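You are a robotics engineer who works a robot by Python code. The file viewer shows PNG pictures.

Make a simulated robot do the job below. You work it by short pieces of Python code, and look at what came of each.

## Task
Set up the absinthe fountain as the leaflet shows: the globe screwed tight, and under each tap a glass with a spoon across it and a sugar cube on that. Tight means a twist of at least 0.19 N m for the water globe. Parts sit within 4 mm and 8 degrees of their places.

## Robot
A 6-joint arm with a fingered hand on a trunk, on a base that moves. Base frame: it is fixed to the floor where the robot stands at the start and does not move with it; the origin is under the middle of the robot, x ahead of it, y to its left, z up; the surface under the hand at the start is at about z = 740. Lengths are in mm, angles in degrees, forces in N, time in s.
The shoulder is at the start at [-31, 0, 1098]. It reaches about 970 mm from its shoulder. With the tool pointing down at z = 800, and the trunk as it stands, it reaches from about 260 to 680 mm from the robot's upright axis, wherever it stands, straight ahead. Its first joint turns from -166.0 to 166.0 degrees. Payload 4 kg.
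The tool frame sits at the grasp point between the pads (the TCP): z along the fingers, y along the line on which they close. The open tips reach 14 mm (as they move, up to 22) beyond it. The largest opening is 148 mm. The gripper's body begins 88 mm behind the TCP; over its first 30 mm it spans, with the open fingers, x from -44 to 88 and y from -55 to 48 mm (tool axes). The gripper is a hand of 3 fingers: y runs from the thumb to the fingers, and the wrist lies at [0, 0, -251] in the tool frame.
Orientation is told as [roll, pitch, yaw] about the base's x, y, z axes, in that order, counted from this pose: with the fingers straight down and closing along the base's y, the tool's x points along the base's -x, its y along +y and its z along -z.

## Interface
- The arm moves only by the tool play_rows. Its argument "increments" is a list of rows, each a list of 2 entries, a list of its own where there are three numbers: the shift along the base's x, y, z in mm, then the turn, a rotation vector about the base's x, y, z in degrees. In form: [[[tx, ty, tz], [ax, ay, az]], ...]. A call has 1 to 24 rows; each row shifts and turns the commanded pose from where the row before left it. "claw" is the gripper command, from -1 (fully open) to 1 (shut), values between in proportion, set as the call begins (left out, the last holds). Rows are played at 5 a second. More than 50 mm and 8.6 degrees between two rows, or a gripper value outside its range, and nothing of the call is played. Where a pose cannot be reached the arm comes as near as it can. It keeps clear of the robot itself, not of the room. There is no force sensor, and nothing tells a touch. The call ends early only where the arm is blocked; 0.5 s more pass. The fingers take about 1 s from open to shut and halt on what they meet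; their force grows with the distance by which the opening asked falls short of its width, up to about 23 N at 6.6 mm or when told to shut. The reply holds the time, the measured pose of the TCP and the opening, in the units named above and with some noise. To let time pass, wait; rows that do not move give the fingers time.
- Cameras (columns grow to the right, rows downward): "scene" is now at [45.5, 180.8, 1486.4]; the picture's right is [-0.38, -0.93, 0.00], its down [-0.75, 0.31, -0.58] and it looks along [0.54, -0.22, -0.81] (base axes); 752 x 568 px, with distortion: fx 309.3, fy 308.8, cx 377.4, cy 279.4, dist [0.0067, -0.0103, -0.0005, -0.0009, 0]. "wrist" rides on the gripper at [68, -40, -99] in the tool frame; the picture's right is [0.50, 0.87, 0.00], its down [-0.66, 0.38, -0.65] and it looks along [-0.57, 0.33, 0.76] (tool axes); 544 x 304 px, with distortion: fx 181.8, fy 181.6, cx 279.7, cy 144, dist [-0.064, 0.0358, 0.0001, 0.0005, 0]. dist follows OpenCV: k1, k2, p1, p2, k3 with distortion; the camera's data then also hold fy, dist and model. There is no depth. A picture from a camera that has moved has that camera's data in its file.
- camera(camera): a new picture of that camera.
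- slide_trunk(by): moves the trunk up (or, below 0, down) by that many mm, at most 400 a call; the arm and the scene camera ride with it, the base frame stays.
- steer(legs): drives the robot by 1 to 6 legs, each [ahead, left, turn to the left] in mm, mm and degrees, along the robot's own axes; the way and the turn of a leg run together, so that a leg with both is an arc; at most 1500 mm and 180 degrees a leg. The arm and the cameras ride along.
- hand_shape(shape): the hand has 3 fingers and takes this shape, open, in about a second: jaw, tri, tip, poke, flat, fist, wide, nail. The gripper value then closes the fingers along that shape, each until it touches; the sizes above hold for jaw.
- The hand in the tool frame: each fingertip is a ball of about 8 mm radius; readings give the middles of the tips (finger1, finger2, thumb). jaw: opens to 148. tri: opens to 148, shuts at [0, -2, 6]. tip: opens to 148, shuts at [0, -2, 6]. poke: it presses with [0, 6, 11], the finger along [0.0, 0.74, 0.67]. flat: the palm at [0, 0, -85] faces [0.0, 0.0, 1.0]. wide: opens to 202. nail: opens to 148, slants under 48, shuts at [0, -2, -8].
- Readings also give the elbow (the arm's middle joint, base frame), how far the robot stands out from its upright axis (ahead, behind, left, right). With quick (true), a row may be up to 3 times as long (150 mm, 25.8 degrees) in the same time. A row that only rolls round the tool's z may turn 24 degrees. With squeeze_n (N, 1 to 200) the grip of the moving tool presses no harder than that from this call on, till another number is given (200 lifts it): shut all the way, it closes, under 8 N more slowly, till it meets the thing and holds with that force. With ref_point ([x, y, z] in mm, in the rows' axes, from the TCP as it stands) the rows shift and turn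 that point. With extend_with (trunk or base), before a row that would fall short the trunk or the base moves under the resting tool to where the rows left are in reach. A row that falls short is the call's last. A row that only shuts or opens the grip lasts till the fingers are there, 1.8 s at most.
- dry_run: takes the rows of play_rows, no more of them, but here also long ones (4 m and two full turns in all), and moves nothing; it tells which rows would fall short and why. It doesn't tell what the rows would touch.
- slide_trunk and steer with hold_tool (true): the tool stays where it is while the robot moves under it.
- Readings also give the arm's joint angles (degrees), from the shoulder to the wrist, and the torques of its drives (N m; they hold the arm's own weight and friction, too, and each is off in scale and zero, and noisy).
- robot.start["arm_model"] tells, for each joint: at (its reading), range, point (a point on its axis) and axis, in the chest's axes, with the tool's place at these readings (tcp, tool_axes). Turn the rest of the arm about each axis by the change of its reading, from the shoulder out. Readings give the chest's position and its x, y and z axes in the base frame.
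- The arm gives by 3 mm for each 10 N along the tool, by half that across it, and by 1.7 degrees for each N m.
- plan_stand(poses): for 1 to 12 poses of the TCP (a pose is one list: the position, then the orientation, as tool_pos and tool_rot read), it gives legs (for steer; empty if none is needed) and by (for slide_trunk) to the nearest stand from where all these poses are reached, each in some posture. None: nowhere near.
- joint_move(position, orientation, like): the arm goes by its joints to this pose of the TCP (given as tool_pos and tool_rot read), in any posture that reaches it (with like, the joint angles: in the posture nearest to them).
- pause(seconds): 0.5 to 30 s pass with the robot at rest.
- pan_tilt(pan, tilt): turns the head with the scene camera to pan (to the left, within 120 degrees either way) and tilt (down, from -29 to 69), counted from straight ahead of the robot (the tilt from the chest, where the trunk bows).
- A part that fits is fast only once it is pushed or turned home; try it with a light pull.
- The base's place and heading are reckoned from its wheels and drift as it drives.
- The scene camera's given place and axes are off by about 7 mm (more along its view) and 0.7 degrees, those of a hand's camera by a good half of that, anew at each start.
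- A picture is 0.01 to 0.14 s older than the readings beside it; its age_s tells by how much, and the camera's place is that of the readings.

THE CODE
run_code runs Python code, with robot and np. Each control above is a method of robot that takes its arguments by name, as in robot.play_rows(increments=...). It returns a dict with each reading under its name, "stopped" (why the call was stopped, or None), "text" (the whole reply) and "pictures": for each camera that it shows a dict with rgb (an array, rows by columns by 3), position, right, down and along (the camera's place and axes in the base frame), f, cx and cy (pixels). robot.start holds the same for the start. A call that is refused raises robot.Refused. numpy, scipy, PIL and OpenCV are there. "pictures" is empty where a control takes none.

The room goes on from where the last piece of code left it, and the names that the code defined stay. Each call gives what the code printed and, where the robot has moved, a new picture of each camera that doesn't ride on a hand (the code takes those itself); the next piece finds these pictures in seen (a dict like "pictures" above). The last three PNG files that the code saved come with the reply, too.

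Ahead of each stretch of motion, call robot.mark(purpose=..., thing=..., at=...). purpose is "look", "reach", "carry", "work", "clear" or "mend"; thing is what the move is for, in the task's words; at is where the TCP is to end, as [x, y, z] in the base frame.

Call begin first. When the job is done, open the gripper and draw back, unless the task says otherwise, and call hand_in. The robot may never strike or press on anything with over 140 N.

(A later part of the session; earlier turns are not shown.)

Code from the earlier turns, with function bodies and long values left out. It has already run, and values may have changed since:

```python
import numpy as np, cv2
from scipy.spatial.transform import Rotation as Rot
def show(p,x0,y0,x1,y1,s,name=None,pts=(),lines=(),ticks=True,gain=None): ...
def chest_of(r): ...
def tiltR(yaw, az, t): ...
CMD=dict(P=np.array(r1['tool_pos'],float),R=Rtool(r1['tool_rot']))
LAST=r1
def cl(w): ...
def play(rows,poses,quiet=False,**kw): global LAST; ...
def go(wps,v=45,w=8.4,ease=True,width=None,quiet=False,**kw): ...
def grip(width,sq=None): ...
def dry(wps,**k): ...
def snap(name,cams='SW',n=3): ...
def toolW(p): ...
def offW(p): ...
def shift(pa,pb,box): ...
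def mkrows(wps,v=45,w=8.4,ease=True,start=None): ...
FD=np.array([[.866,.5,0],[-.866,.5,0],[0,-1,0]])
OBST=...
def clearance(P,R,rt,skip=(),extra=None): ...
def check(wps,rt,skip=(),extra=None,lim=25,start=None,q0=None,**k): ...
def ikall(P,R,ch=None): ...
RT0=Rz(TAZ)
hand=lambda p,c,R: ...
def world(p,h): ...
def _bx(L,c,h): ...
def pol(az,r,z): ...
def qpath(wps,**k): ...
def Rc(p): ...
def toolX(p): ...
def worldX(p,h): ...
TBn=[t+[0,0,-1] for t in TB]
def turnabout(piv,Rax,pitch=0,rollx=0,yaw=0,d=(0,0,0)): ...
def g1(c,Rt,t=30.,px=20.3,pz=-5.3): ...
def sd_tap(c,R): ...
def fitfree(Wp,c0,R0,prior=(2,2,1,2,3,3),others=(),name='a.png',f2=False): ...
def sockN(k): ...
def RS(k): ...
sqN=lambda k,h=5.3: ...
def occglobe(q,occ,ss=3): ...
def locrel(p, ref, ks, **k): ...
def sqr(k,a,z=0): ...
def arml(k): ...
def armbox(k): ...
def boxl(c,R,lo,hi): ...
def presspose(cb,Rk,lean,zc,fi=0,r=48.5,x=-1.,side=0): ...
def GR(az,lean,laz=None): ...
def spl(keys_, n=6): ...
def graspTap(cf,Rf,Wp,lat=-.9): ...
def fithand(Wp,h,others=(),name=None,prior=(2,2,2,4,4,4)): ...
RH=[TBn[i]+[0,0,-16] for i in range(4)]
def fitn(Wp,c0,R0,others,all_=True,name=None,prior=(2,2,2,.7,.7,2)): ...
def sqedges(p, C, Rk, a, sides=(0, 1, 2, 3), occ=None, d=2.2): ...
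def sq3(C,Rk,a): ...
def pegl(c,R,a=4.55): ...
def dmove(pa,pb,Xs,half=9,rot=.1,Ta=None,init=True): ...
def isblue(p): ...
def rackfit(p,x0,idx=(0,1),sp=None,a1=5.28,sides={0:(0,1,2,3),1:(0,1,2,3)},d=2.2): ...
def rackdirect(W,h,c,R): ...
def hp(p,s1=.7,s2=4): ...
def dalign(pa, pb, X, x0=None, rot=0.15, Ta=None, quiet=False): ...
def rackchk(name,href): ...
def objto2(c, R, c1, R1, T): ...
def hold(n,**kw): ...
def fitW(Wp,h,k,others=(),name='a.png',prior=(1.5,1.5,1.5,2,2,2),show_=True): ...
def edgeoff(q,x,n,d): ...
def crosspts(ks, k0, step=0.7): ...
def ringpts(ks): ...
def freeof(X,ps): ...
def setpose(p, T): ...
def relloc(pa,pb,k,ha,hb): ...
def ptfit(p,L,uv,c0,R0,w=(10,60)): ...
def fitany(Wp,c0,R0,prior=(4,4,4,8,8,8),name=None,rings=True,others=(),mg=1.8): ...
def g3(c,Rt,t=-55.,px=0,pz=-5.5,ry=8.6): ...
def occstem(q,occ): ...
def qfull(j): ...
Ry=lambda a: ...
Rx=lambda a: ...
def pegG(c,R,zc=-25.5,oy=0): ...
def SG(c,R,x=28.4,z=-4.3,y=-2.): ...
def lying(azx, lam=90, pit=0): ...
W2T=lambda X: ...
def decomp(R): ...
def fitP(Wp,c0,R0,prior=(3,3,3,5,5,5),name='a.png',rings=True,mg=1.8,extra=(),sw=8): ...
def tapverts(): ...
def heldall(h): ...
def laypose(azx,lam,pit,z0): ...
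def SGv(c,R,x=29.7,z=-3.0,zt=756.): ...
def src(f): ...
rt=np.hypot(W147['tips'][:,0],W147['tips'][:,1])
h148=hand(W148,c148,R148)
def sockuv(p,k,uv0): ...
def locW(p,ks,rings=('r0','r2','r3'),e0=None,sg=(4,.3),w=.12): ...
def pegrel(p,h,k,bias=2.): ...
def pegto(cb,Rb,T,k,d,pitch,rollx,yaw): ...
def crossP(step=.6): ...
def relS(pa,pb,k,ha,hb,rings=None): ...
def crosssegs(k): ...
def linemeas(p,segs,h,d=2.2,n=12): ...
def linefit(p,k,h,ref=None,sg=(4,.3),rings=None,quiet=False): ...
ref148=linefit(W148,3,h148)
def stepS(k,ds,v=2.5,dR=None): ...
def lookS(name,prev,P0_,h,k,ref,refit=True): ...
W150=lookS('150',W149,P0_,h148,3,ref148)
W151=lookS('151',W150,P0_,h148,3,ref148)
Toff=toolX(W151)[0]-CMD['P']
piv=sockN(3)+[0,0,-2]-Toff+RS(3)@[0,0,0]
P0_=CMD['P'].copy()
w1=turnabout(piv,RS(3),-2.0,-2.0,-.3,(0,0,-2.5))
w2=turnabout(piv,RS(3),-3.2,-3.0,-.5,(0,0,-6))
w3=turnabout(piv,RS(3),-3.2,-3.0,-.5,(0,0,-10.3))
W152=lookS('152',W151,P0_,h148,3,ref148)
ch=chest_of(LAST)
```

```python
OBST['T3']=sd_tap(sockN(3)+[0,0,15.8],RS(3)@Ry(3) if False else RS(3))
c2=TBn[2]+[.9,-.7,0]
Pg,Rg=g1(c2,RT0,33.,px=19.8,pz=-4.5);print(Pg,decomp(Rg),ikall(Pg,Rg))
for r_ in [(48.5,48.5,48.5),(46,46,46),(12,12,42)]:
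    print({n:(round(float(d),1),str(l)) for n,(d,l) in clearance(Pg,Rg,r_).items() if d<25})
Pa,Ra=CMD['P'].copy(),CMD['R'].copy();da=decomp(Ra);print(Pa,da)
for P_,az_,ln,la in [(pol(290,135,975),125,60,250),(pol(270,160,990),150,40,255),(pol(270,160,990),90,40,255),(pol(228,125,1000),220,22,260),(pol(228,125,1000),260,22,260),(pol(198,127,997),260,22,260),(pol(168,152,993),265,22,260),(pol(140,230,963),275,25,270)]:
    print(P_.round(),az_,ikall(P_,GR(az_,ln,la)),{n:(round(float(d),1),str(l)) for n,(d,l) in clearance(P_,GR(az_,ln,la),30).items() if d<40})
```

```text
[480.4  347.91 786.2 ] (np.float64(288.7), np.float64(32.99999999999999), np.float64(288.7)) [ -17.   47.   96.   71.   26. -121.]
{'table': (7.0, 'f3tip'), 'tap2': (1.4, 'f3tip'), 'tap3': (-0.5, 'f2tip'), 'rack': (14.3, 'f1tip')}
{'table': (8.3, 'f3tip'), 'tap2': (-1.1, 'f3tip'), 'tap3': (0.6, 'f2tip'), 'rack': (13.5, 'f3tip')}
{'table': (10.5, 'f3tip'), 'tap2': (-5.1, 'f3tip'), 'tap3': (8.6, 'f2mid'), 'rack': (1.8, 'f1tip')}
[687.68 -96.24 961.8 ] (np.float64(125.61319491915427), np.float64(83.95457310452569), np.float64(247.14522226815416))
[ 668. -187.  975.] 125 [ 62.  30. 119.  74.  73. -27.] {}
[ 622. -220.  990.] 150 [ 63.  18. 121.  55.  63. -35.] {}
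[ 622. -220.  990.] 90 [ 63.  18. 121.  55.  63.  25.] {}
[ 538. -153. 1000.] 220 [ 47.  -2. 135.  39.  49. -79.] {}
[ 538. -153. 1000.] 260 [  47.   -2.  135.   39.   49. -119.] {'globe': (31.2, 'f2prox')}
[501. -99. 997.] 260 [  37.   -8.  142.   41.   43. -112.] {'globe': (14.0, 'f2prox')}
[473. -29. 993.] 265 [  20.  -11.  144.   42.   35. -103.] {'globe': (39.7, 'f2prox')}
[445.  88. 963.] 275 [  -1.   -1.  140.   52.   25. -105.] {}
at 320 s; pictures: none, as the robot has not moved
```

```python
Pb=Pa-Ra[:,2]*34+RS(3)@[2,0,0]
ks=[(Pb,*da),(pol(289,128,972),130,72,248),(pol(268,150,990),158,48,252),(pol(243,140,999),205,28,258),(pol(218,130,1000),240,22,260),(pol(196,132,997),256,22,260),(pol(168,155,993),265,22,260)]
path=[(Pa-Ra[:,2]*17,Ra)]+[(Pb,Ra)]+spl(ks)
qe=check(path,29,lim=30)
qpath(path,v=36,w=8.4)
dry(path,v=36,w=8.4)
```

```text
rows 22 ikerr 0.0 armclear 136 qmin [  20.  -11.  120.   40.   35. -108.] qmax [ 66.  43. 145.  95.  91. -43.] maxstep 2.9
   {'globe': (15.1, 'f3mid', [683.0, -107.0, 963.0]), 'cross': (10.6, 'f2tip', [683.0, -107.0, 963.0]), 'T3': (2.5, 'f3tip', [683.0, -107.0, 963.0])}
1 [ 681. -112.  964.] [ 54.  43. 121.  95.  90. -47.] 0.0
2 [ 673. -145.  967.] [ 59.  41. 121.  89.  88. -46.] 0.0
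3 [ 665. -177.  971.] [ 63.  37. 120.  83.  84. -43.] 0.0
4 [ 655. -191.  976.] [ 65.  33. 121.  78.  79. -43.] 0.0
5 [ 645. -199.  980.] [ 65.  29. 122.  73.  75. -45.] 0.0
6 [ 634. -206.  984.] [ 66.  25. 122.  69.  71. -47.] 0.0
7 [ 624. -209.  988.] [ 65.  22. 123.  65.  69. -50.] 0.0
8 [ 613. -210.  991.] [ 65.  19. 124.  62.  66. -53.] 0.0
9 [ 603. -208.  993.] [ 64.  16. 126.  58.  63. -57.] 0.0
10 [ 594. -205.  994.] [ 62.  13. 127.  55.  61. -60.] 0.0
11 [ 585. -201.  996.] [ 61.  10. 128.  52.  59. -64.] 0.0
12 [ 576. -196.  997.] [ 59.   8. 129.  50.  57. -68.] 0.0
13 [ 567. -191.  998.] [ 57.   6. 130.  47.  55. -72.] 0.0
14 [ 558. -185.  999.] [ 55.   4. 132.  45.  54. -77.] 0.0
15 [ 549. -178.  999.] [ 53.   2. 133.  43.  52. -82.] 0.0
16 [ 541. -169. 1000.] [ 51.  -0. 134.  42.  51. -86.] 0.0
17 [ 532. -158. 1000.] [ 49.  -2. 136.  41.  49. -91.] 0.0
18 [ 523. -145. 1000.] [ 46.  -4. 137.  40.  48. -96.] 0.0
19 [ 512. -130. 1000.] [  43.   -6.  139.   40.   47. -102.] 0.0
20 [ 500. -108.  998.] [  39.   -8.  142.   41.   44. -107.] 0.0
21 [486. -77. 996.] [  32.  -10.  144.   42.   41. -108.] 0.0
22 [475. -44. 994.] [  24.  -11.  145.   42.   37. -105.] 0.0
23 [470. -28. 993.] [  20.  -11.  145.   42.   35. -103.] 0.0
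every row is in reach
fingertips at the last pose, as now bent (base frame): [[462.0, -20.0, 989.0], [484.0, -20.0, 992.0], [469.0, -39.0, 983.0]]
at 320 s; pictures: scene
```

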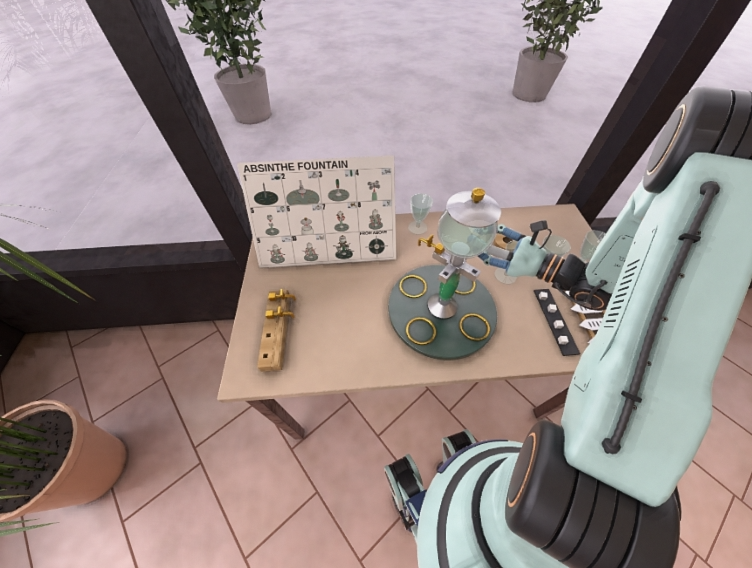

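```python
robot.mark(purpose='clear',thing='tap 2',at=Pb.round().tolist())
grip(46)
W153=snap('153','W');setpose(W153,toolX(W152));linefit(W153,3,h148,ref=ref148)
c153,R153=fitP(W153,sockN(3)+[0,0,16.5],RS(3),prior=(2,2,2,4,4,4),name=None) if False else fitany(W153,*worldX(W153,h148),prior=(2,2,2,4,4,4),name='a.png')
print(((c153+R153@[0,0,-30.3]-sockN(3))@RS(3)).round(2),Rot.from_matrix(RS(3).T@R153).as_euler('yxz',degrees=True).round(1))
show(W153,190,85,345,190,9,'b.png');None
```

```text
t 321.1 pos [688.8, -97.5, 962.1] rot [-78.3, 57.8, 167.1] err [ 1.12 -1.26  0.3 ] [-0.1   0.18  0.  ] w 45.3  
  tips [[27.3, 16.1, 5.6], [-26.9, 16.8, 5.9], [0.6, -30.9, 5.9]] q [52.2, 42.5, 0.0, 121.0, 96.7, 89.5, -46.6] tau [2.38, -17.01, -0.11, -2.75, 0.2, 0.99, -0.11]
W153 ex [ 1.01 -2.56  0.48  0.05 -0.08 -0.12] hand off [1.14 2.66 3.13] {'a3 near top': (0.02, 3), 'a1 near top': (0.19, 2), 'a1 end top': (0.21, 5), 'r3': ([0.05, -0.03], 0), 'r0': ([-0.06, 0.02], 0)}
 d [ 0.  0. -0. -0. -0. -0.] sd [0.04 0.2  0.21 0.58 0.15 0.19]
 n [290] rms 0.53
[ -0.25  -0.15 -13.91] [ 3.  -0.5 -2.3]
at 321 s; pictures: scene, a.png, b.png
```

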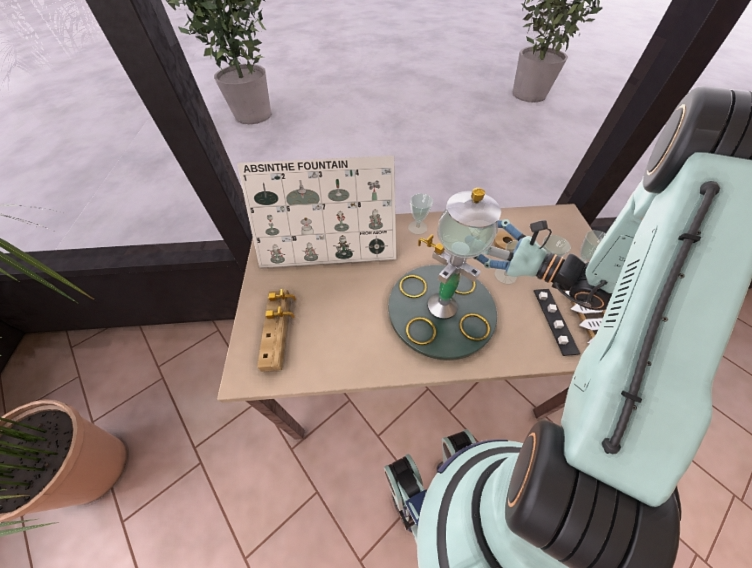

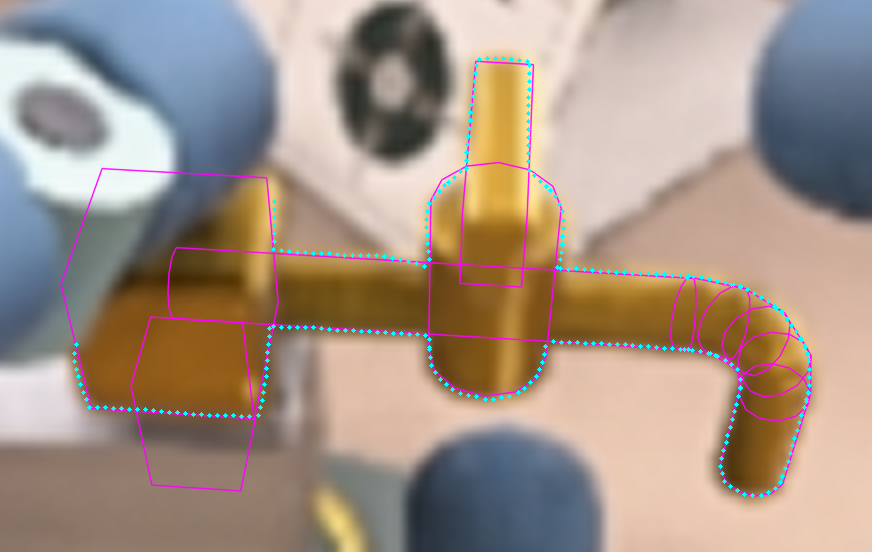

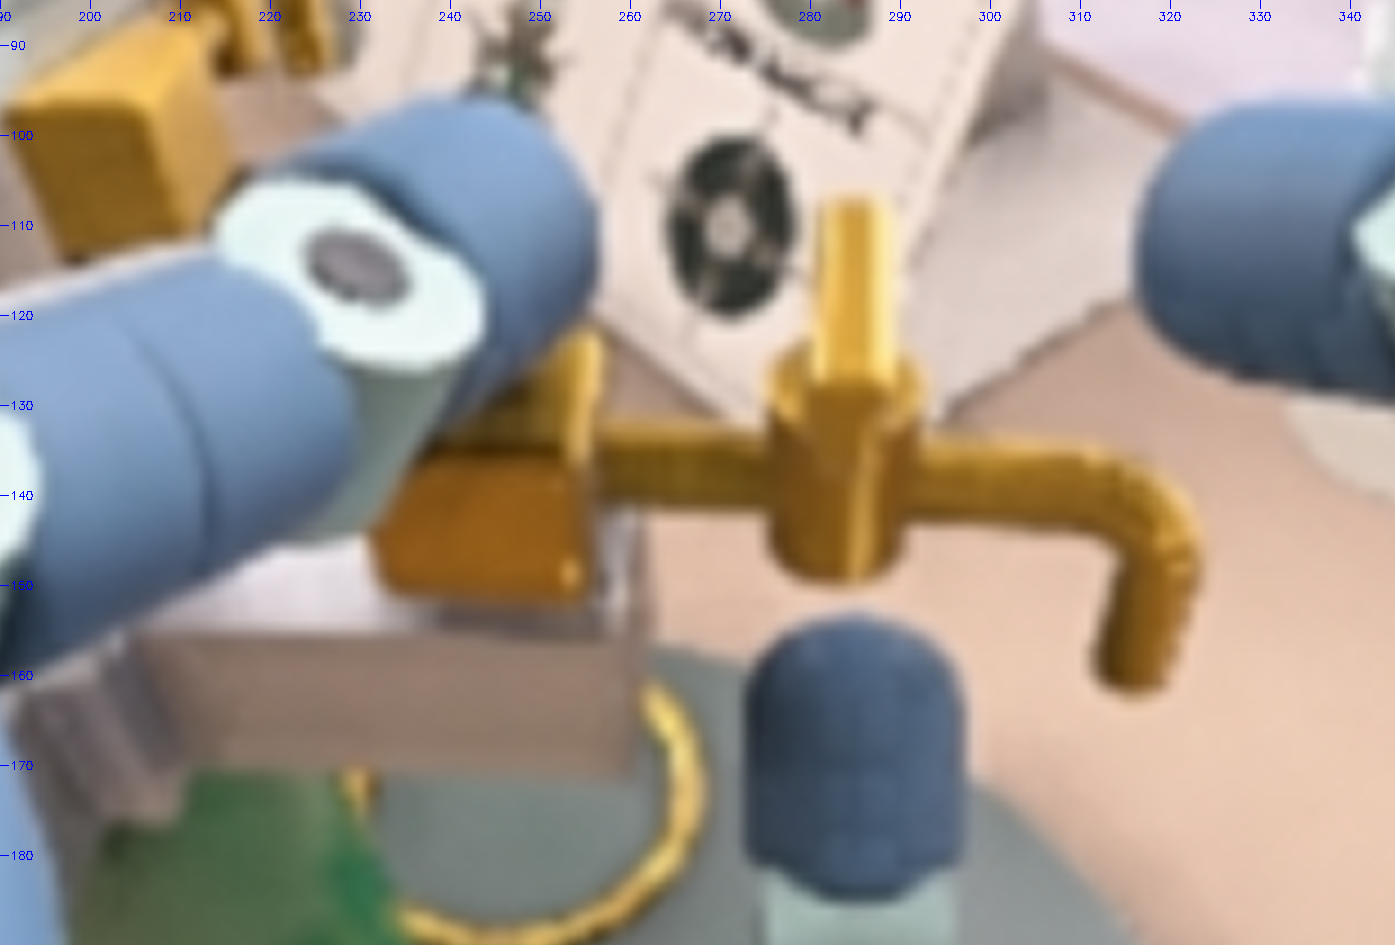

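```python
cT3,RT3s=c153.copy(),R153.copy();OBST['T3']=sd_tap(cT3,RT3s)
Ppre=Pg+RT0@[5,-2,13]
ks2=ks+[(pol(140,230,960),275,26,272),(Pg+RT0@[40,-25,105],286,32,286),(Pg+RT0@[12,-4,42],288.7,33,288.7),(Ppre,288.7,33,288.7)]
full=spl(ks2);n1=6*(len(ks)-1)
pathA=[(Pa-Ra[:,2]*17,Ra),(Pb,Ra)]+full[:n1];pathB=full[n1:]
qe=check(pathA,31,lim=30)
check(pathB,49.5,start=pathA[-1],q0=qe,lim=30)
dry(pathA+pathB,v=45,w=8.4)
```

```text
rows 22 ikerr 0.0 armclear 136 qmin [  20.  -11.  120.   40.   35. -108.] qmax [ 66.  43. 145.  95.  91. -43.] maxstep 2.9
   {'globe': (14.1, 'f3mid', [683.0, -107.0, 963.0]), 'cross': (10.6, 'f2tip', [683.0, -107.0, 963.0]), 'T3': (3.0, 'f3tip', [683.0, -107.0, 963.0])}
rows 12 ikerr 0.0 armclear 104 qmin [ -16.  -11.   98.   42.   25. -120.] qmax [  17.   45.  145.   69.   34. -101.] maxstep 2.5
   {'table': (19.4, 'f3tip', [480.0, 343.0, 799.0]), 'tap2': (4.8, 'f3tip', [480.0, 343.0, 799.0]), 'tap3': (9.4, 'f2tip', [480.0, 343.0, 799.0]), 'rack': (21.5, 'f3tip', [480.0, 343.0, 799.0])}
every row is in reach
fingertips at the last pose, as now bent (base frame): [[449.0, 350.0, 803.0], [500.0, 367.0, 803.0], [487.0, 321.0, 778.0]]
at 321 s; pictures: scene
```

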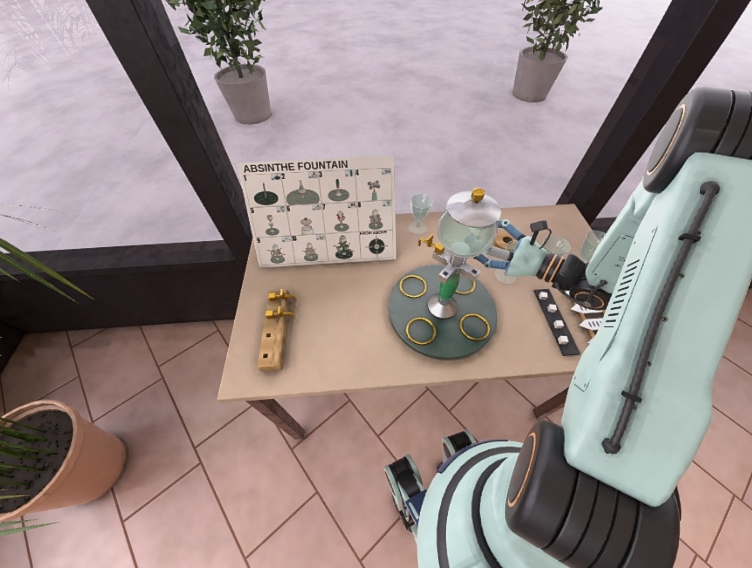

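```python
Ppre=Pg+RT0@[7,-2,14]
ks2=ks+[(pol(140,230,960),275,26,272),(Pg+RT0@[40,-25,105],286,32,286),(Pg+RT0@[13,-4,42],288.7,33,288.7),(Ppre,288.7,33,288.7)]
full=spl(ks2);pathA=[(Pa-Ra[:,2]*17,Ra),(Pb,Ra)]+full[:n1];pathB=full[n1:]
rows,poses=mkrows(pathA+pathB,v=40,w=8.4);print(len(rows),rows[:3])
i1=int(np.argmin([np.linalg.norm(p[0]-pathA[-1][0]) for p in poses]))+1;print(i1)
play(rows[:min(i1,24)],poses[:min(i1,24)],quiet=True)
robot.mark(purpose='reach',thing='tap 3',at=Pg.round().tolist())
play(rows[min(i1,24):],poses[min(i1,24):],claw=cl(83))
S154,W154=snap('154')
c154,R154=fitfree(W154,c2,RT0,others=[(TBn[3],RT0)],name='a.png')
print((c154-c2)@RT0,Rot.from_matrix(RT0.T@R154).as_euler('yxz',degrees=True).round(1),offW(W154)@RT0)
show(W154,0,0,544,304,2.5,'b.png');None
```

```text
33 [[[-7.4, -18.4, 2.1], [0.0, 0.0, 0.0]], [[-8.5, -38.8, 4.0], [-4.8, 1.0, 0.4]], [[-9.4, -28.8, 4.5], [-8.2, 0.3, 1.4]]]
21
t 328.7 pos [482.9, 342.1, 801.7] rot [33.1, -0.2, 18.7] err [2.12 1.44 1.5 ] [ 0.17 -0.18  0.  ] w 82.1  
  tips [[41.9, 24.4, 6.1], [-43.3, 23.7, 5.7], [0.9, -49.5, 5.6]] q [-16.0, 44.4, 0.0, 97.7, 69.2, 26.9, -120.2] tau [-0.1, -20.93, -0.36, -4.86, 0.21, 0.28, -0.11]
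 d [ 0.06 -0.01 -0.04 -0.   -0.12 -0.05] sd [0.19 0.13 0.16 0.29 0.2  0.16]
 n [264] rms 0.45
[ 1.2  -0.75 -0.9 ] [ 1.  -0.   0.2] [ 0.08  2.83 -0.45]
at 329 s; pictures: scene, a.png, b.png
```

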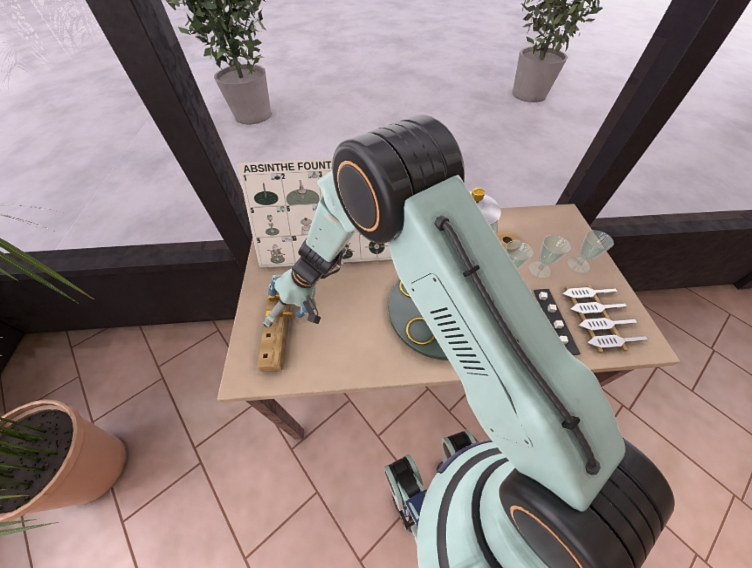

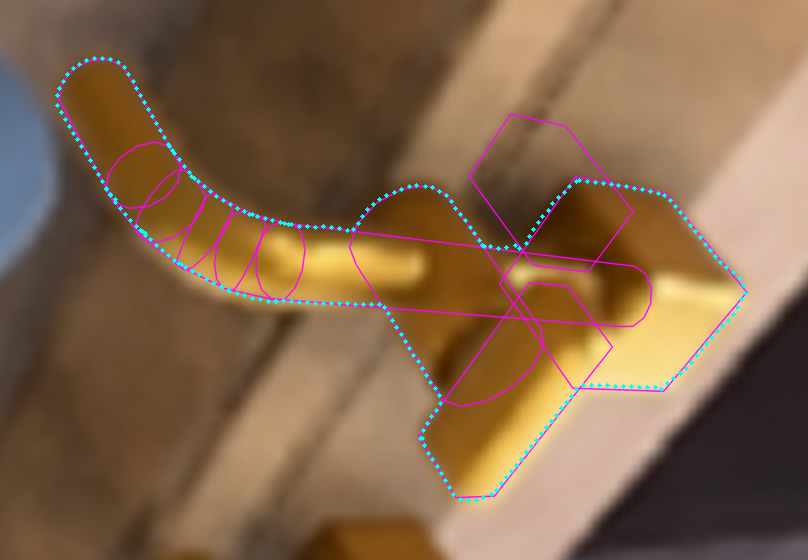

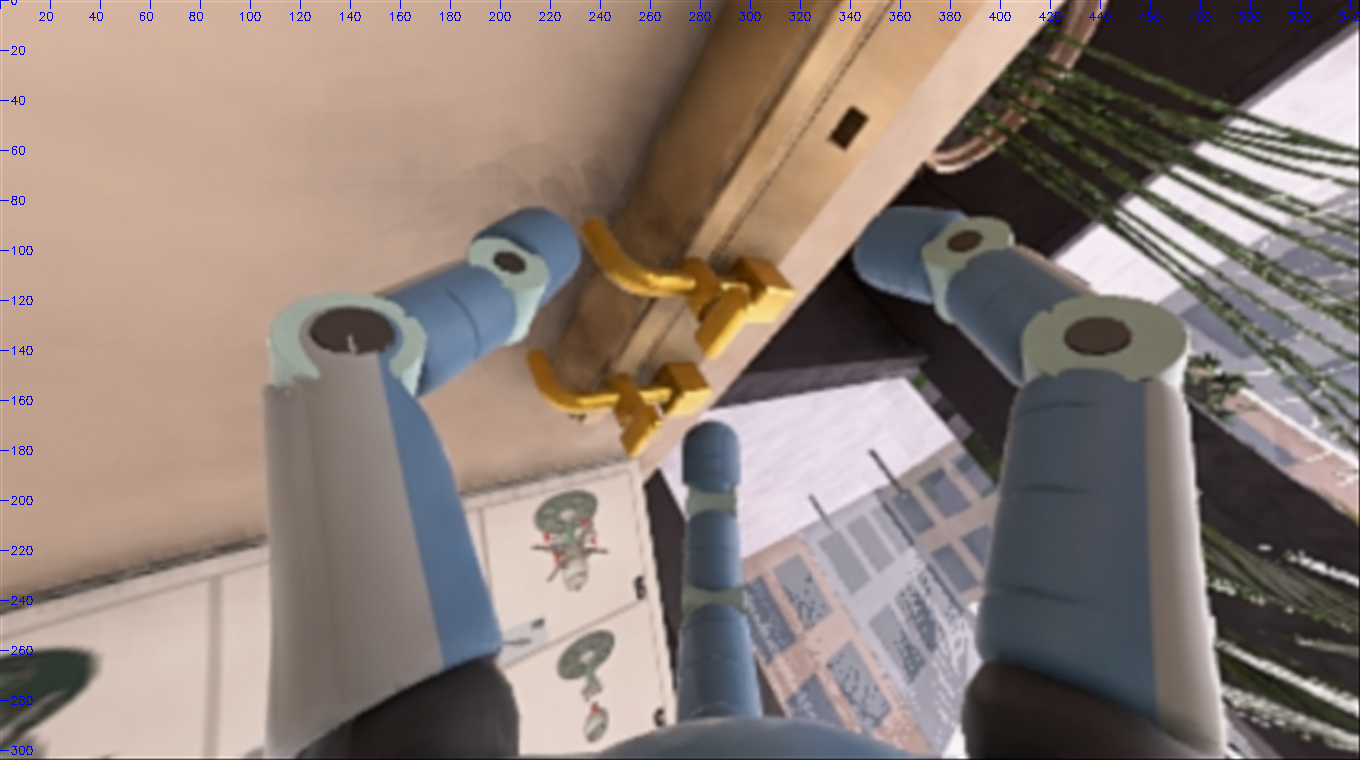

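```python
def g1t(c,Rt,t,side=0,px=19.8,pz=-4.5):
    R=Rt@tiltR(90,0,t)@Rot.from_rotvec([0,np.radians(side),0]).as_matrix();return c+Rt@[px,0,pz]-R@[0,5.4,6.2],R
for sd_ in (-2,2):
    P_,R_=g1t(c154,RT0,33,sd_);print(sd_,[((P_+R_@(FD[i]*49.5+[0,0,6])-c154)@RT0).round(1).tolist() for i in range(3)])
```

```text
-2 [[2.9, -42.8, 5.0], [4.5, 42.8, 7.5], [66.0, -0.0, -34.2]]
2 [[4.5, -42.8, 7.5], [2.9, 42.8, 5.0], [66.0, 0.0, -34.2]]
at 329 s; pictures: none, as the robot has not moved
```

```python
Pg_,Rg_=g1t(c154,RT0,33,-2);oW=offW(W154)
go([(Pg_-oW+RT0@[3.5,0,4],Rg_)],v=6,w=2)
W155=snap('155','W')
c155,R155=fitfree(W155,c154,R154,others=[(TBn[3],RT0)],name='a.png')
tp_,R_=toolW(W155);print([((tp_+R_@t_-c155)@RT0).round(1).tolist() for t_ in W155['tips']],Rot.from_matrix(RT0.T@R155).as_euler('yxz',degrees=True).round(1),offW(W155)@RT0)
Pg_,Rg_=g1t(c155,RT0,33,-2);print((Pg_-tp_)@RT0)
show(W155,190,70,380,200,7,'b.png');None
```

```text
t 329.5 pos [478.7, 341.6, 790.6] rot [33.0, -1.6, 17.6] err [ 0.42 -0.76  0.8 ] [0.01 0.06 0.  ] w 82.1  
  tips [[41.9, 24.4, 6.1], [-43.3, 23.7, 5.7], [0.9, -49.5, 5.6]] q [-16.9, 45.0, 0.0, 99.3, 76.1, 24.0, -126.5] tau [-0.51, -20.46, -0.63, -3.98, 0.25, 0.29, -0.1]
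 d [ 0.13 -0.11  0.28  0.09  0.55  0.11] sd [0.18 0.14 0.14 0.31 0.2  0.18]
 n [263] rms 0.55
[[6.7, -43.4, 7.6], [9.1, 41.8, 9.8], [69.8, -2.5, -31.1]] [ 1.5 -0.3  0.3] [-0.24  0.75  0.55]
[-3.56  1.49 -2.81]
at 330 s; pictures: scene, a.png, b.png
```

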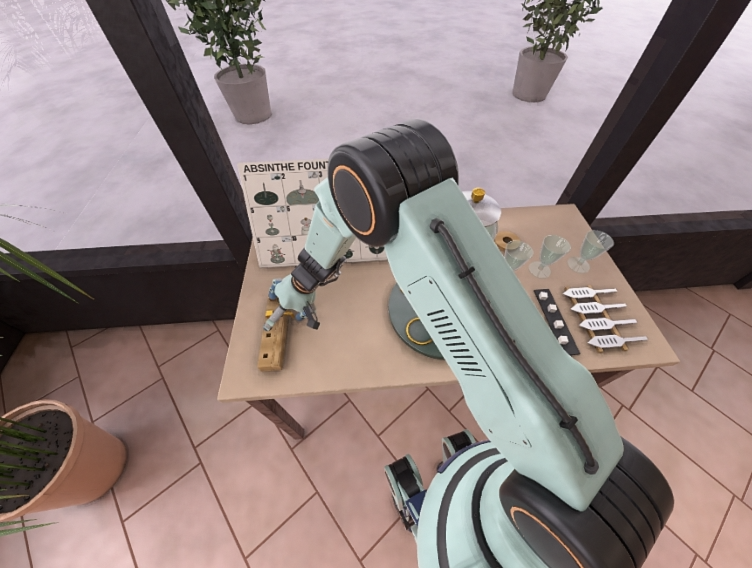

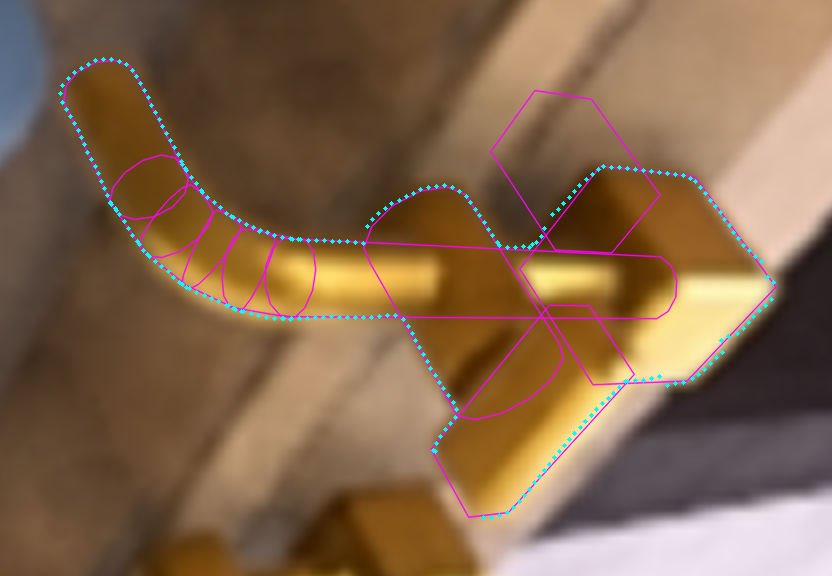

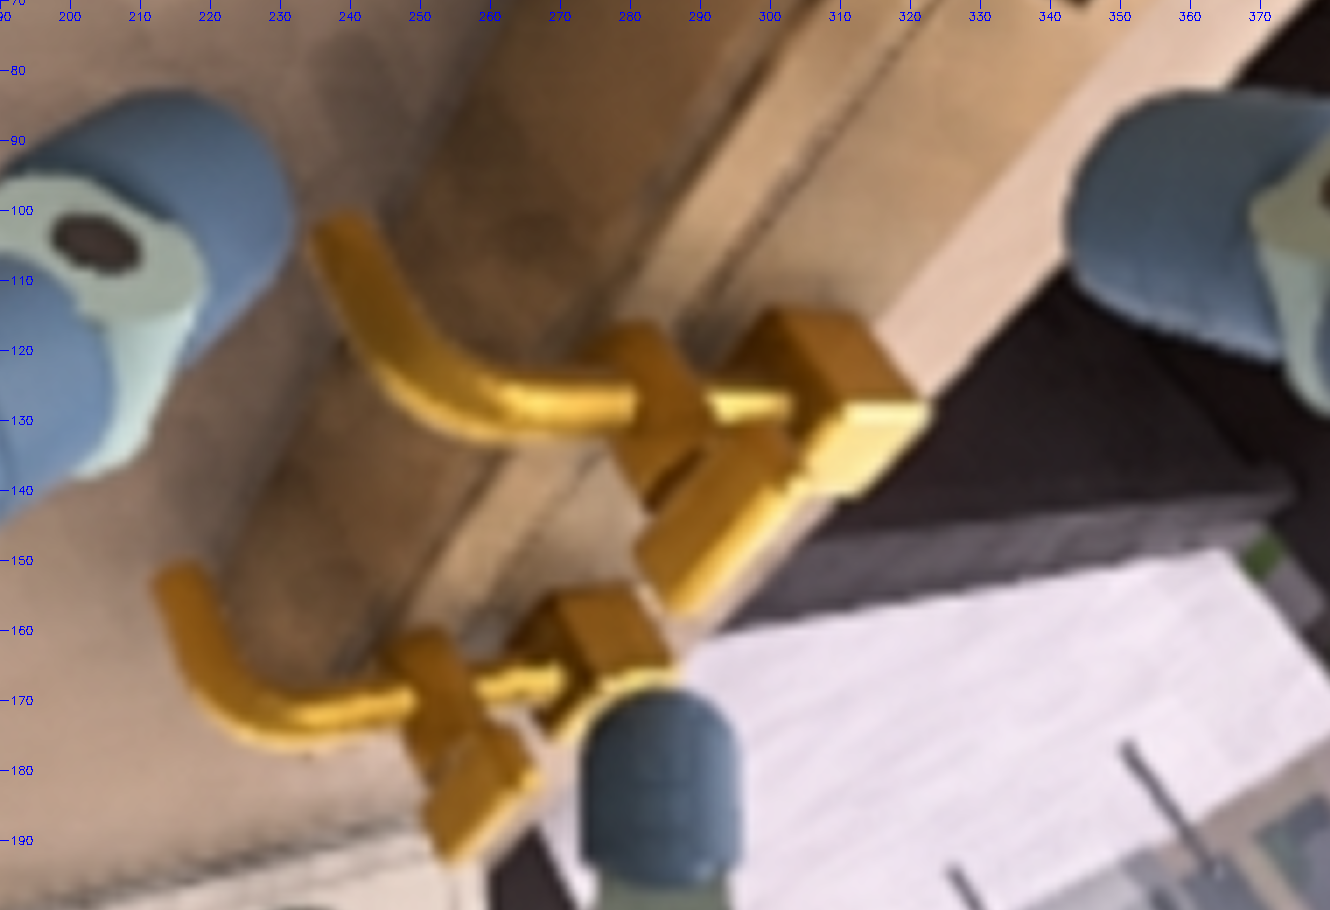

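```python
Rt3=RT0@Rot.from_euler('y',1.2,degrees=True).as_matrix()
Pg_,Rg_=g1t(c155,Rt3,33,-2,px=20.0);d_=Pg_-tp_;print(d_@RT0)
go([(CMD['P']+d_*.5+RT0@[.5,0,-.6],Rg_),(CMD['P']+d_,Rg_)],v=3,w=1,ease=False)
W156=snap('156','W')
c156,R156=fitfree(W156,c155,R155,others=[(TBn[3],RT0)],name=None)
tp_,R_=toolW(W156);print([((tp_+R_@t_-c156)@R156).round(1).tolist() for t_ in list(W156['tips'])+[np.array([0,-49.3,6])]],Rot.from_matrix(RT0.T@R156).as_euler('yxz',degrees=True).round(1))
show(W156,190,70,380,200,7,'b.png');None
```

```text
[-3.42  1.49 -3.39]
t 330.4 pos [478.7, 344.9, 787.8] rot [34.2, -1.7, 17.5] err [ 0.12 -1.16  1.4 ] [-0.02 -0.07 -0.06] w 82.1  
  tips [[41.9, 24.4, 6.1], [-43.0, 25.1, 6.2], [0.9, -49.5, 5.6]] q [-16.7, 45.7, 0.0, 99.1, 79.7, 24.7, -130.2] tau [-0.96, -20.16, -0.37, -4.41, 0.26, 0.34, -0.12]
 d [ 0.02  0.02 -0.05 -0.06 -0.14 -0.07] sd [0.17 0.14 0.13 0.31 0.18 0.17]
 n [268] rms 0.56
[[4.6, -42.1, 4.5], [6.4, 42.6, 8.7], [68.3, -1.2, -32.9], [68.0, -0.3, -33.1]] [ 1.5 -0.8  0.6]
at 330 s; pictures: scene, b.png
```

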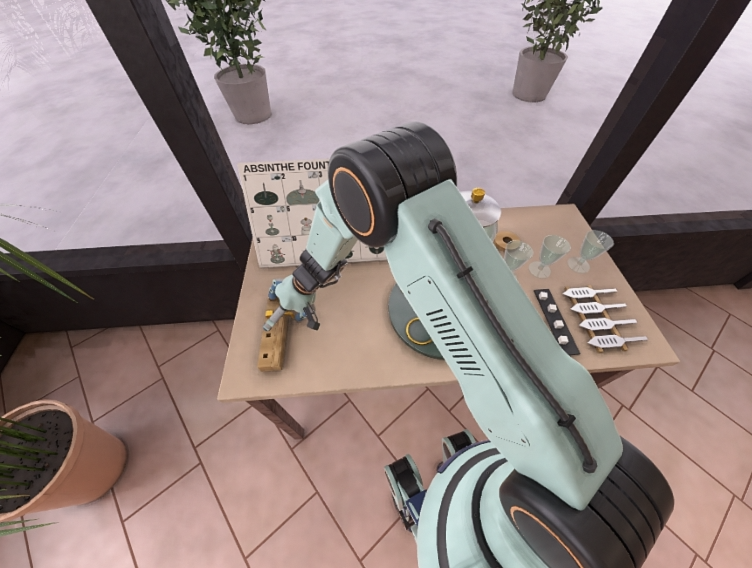

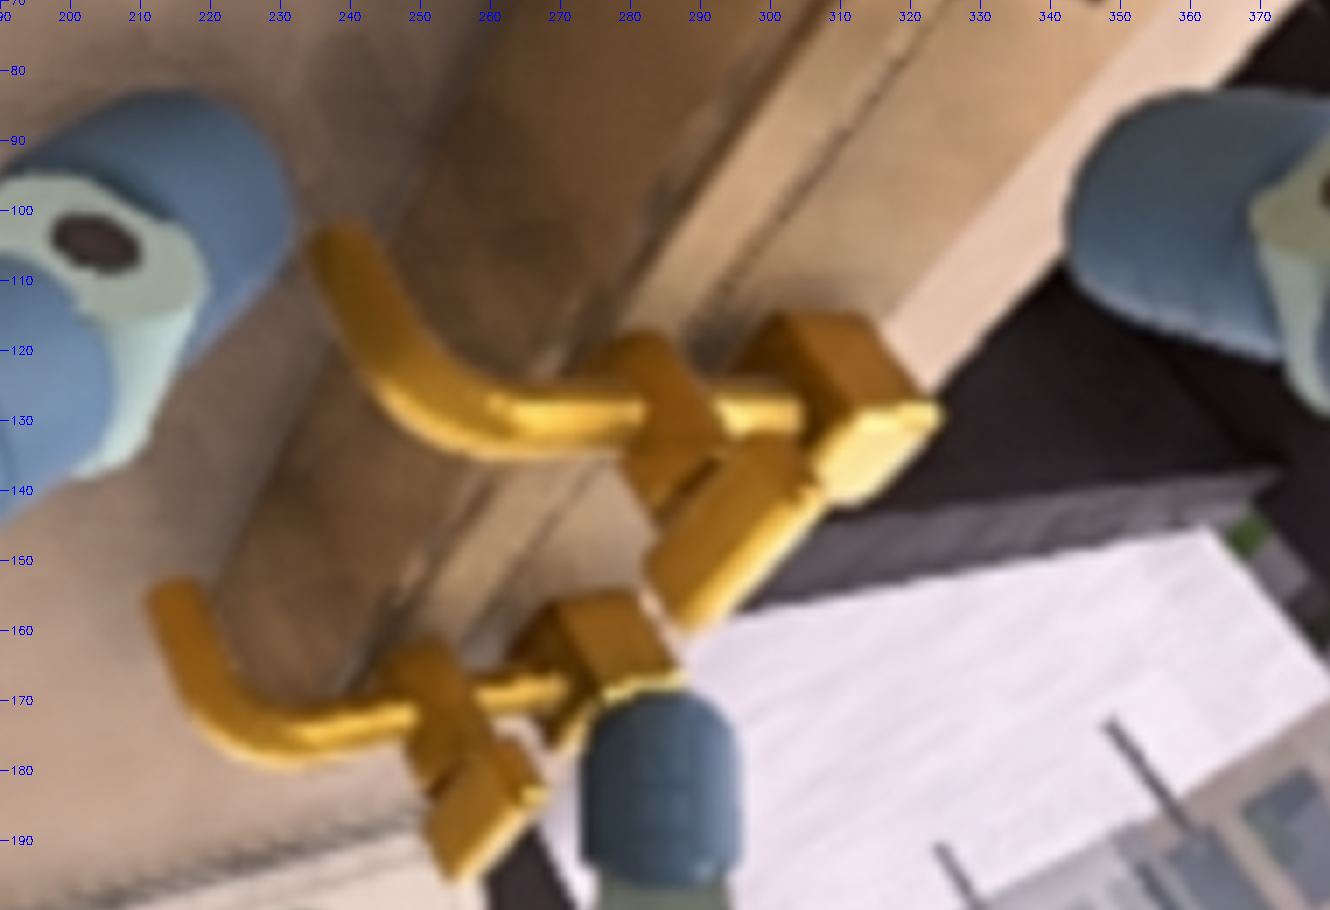

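```python
go([(CMD['P']+RT0@[-1.8,.2,-1.3],Rg_)],v=3,w=1,ease=False,quiet=True)
hold(10,claw=1,squeeze_n=8)
W157=snap('157','W')
h157=fithand(W157,hand(W156,c156+RT0@[1.8,-.2,1.3],R156),others=[(TBn[3],RT0)],name='a.png')
print(Rot.from_matrix(RT0.T@world(W157,h157)[1]).as_euler('yxz',degrees=True).round(1))
show(W157,190,70,380,200,7,'b.png');None
```

```text
t 335.2 pos [478.4, 347.7, 784.5] rot [34.2, -1.7, 17.5] err [ 0.22 -0.16 -0.6 ] [-0.02 -0.07 -0.06] w 41.2  
  tips [[10.1, 4.8, 6.6], [-8.3, 5.9, 6.2], [0.1, -45.8, 6.1]] q [-16.8, 46.1, 0.0, 98.7, 79.7, 24.7, -130.1] tau [0.43, -20.94, -0.41, -4.63, 0.11, 0.1, -0.08]
 d [-0.    0.    0.   -0.    0.01  0.01] sd [0.23 0.2  0.15 0.38 0.42 0.44]
 n [188] rms 0.39
hand axis in tap: lean out 33.3  side -1.6 tool x in tap [ 0.   -1.   -0.04]
 tips in tap [[19.7, -10.8, -7.4], [19.0, 7.6, -5.8], [62.3, 0.3, -34.4]] [-1.   25.13 11.55] [[10.1, 4.8, 6.6], [-8.3, 5.9, 6.2], [0.1, -45.8, 6.1]]
[ 1.  -0.5 -1.3]
at 335 s; pictures: scene, a.png, b.png
```

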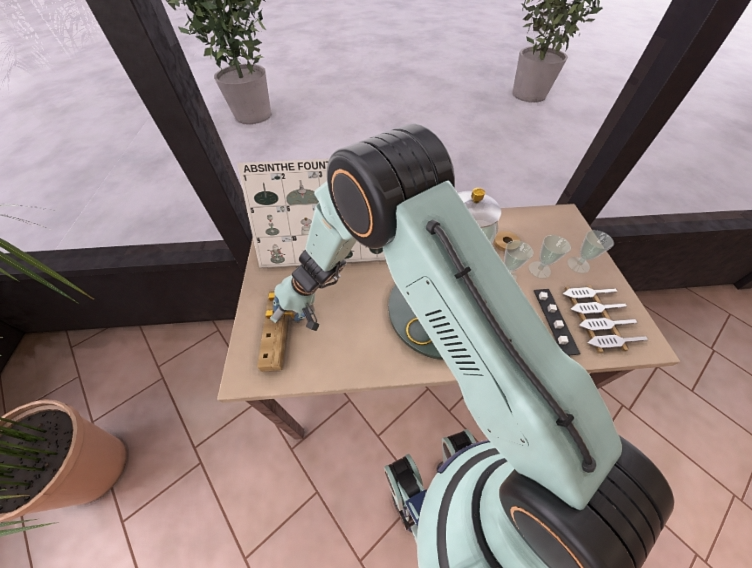

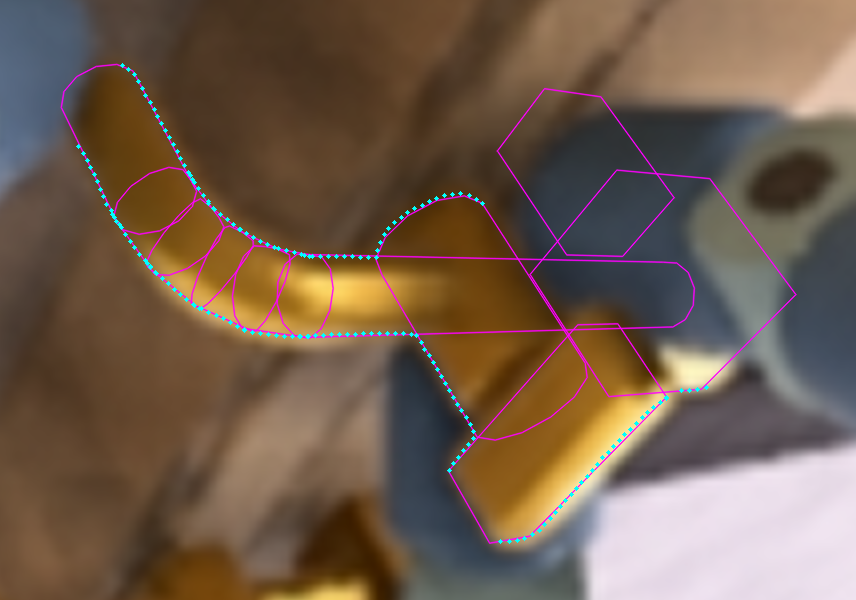

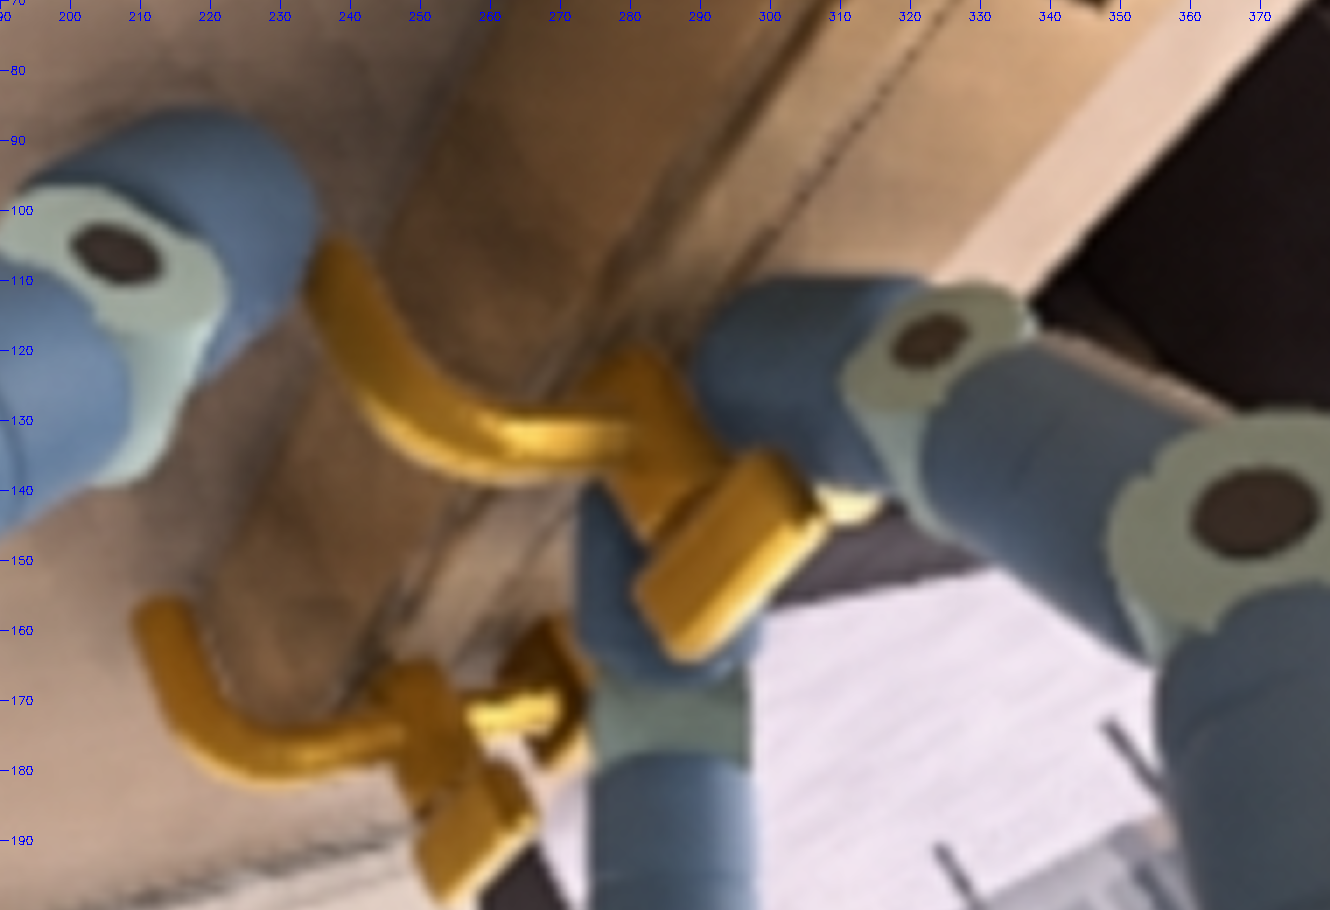

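```python
robot.mark(purpose='carry',thing='tap 3',at=(sockN(2)+RS(2)@[27,0,14]).round().tolist())
go([(CMD['P']+[0,0,9],CMD['R'])],v=3,ease=False)
W158=snap('158','W')
h158=fithand(W158,h157,others=[(TBn[3],RT0)],name='a.png')
print(Rot.from_matrix(RT0.T@world(W158,h158)[1]).as_euler('yxz',degrees=True).round(1))
print(shift(W157,W158,(232,100,250,125)),shift(W157,W158,(283,140,305,162)))
show(W158,190,70,380,200,7,'b.png');None
```

```text
t 336.2 pos [477.7, 347.5, 793.8] rot [34.2, -1.7, 17.5] err [-0.48 -0.36 -0.3 ] [-0.02 -0.07 -0.06] w 41.3  
  tips [[10.1, 4.8, 6.6], [-8.3, 5.9, 6.2], [0.1, -45.8, 6.1]] q [-16.9, 45.0, 0.0, 99.1, 78.3, 24.8, -128.5] tau [0.5, -21.24, -0.66, -4.5, 0.01, 0.22, 0.05]
 d [ 0.02  0.02  0.    0.07 -0.05 -0.12] sd [0.26 0.21 0.16 0.44 0.51 0.47]
 n [187] rms 0.38
hand axis in tap: lean out 34.1  side -1.2 tool x in tap [ 0.02 -1.   -0.03]
 tips in tap [[19.3, -10.4, -7.4], [18.3, 8.0, -5.8], [61.3, 1.2, -35.0]] [-0.83 24.58 11.45] [[10.1, 4.8, 6.6], [-8.3, 5.9, 6.2], [0.1, -45.8, 6.1]]
[ 0.1 -0.4 -2.1]
[-0.   -0.25] [ 0.31 -0.71]
at 336 s; pictures: scene, a.png, b.png
```

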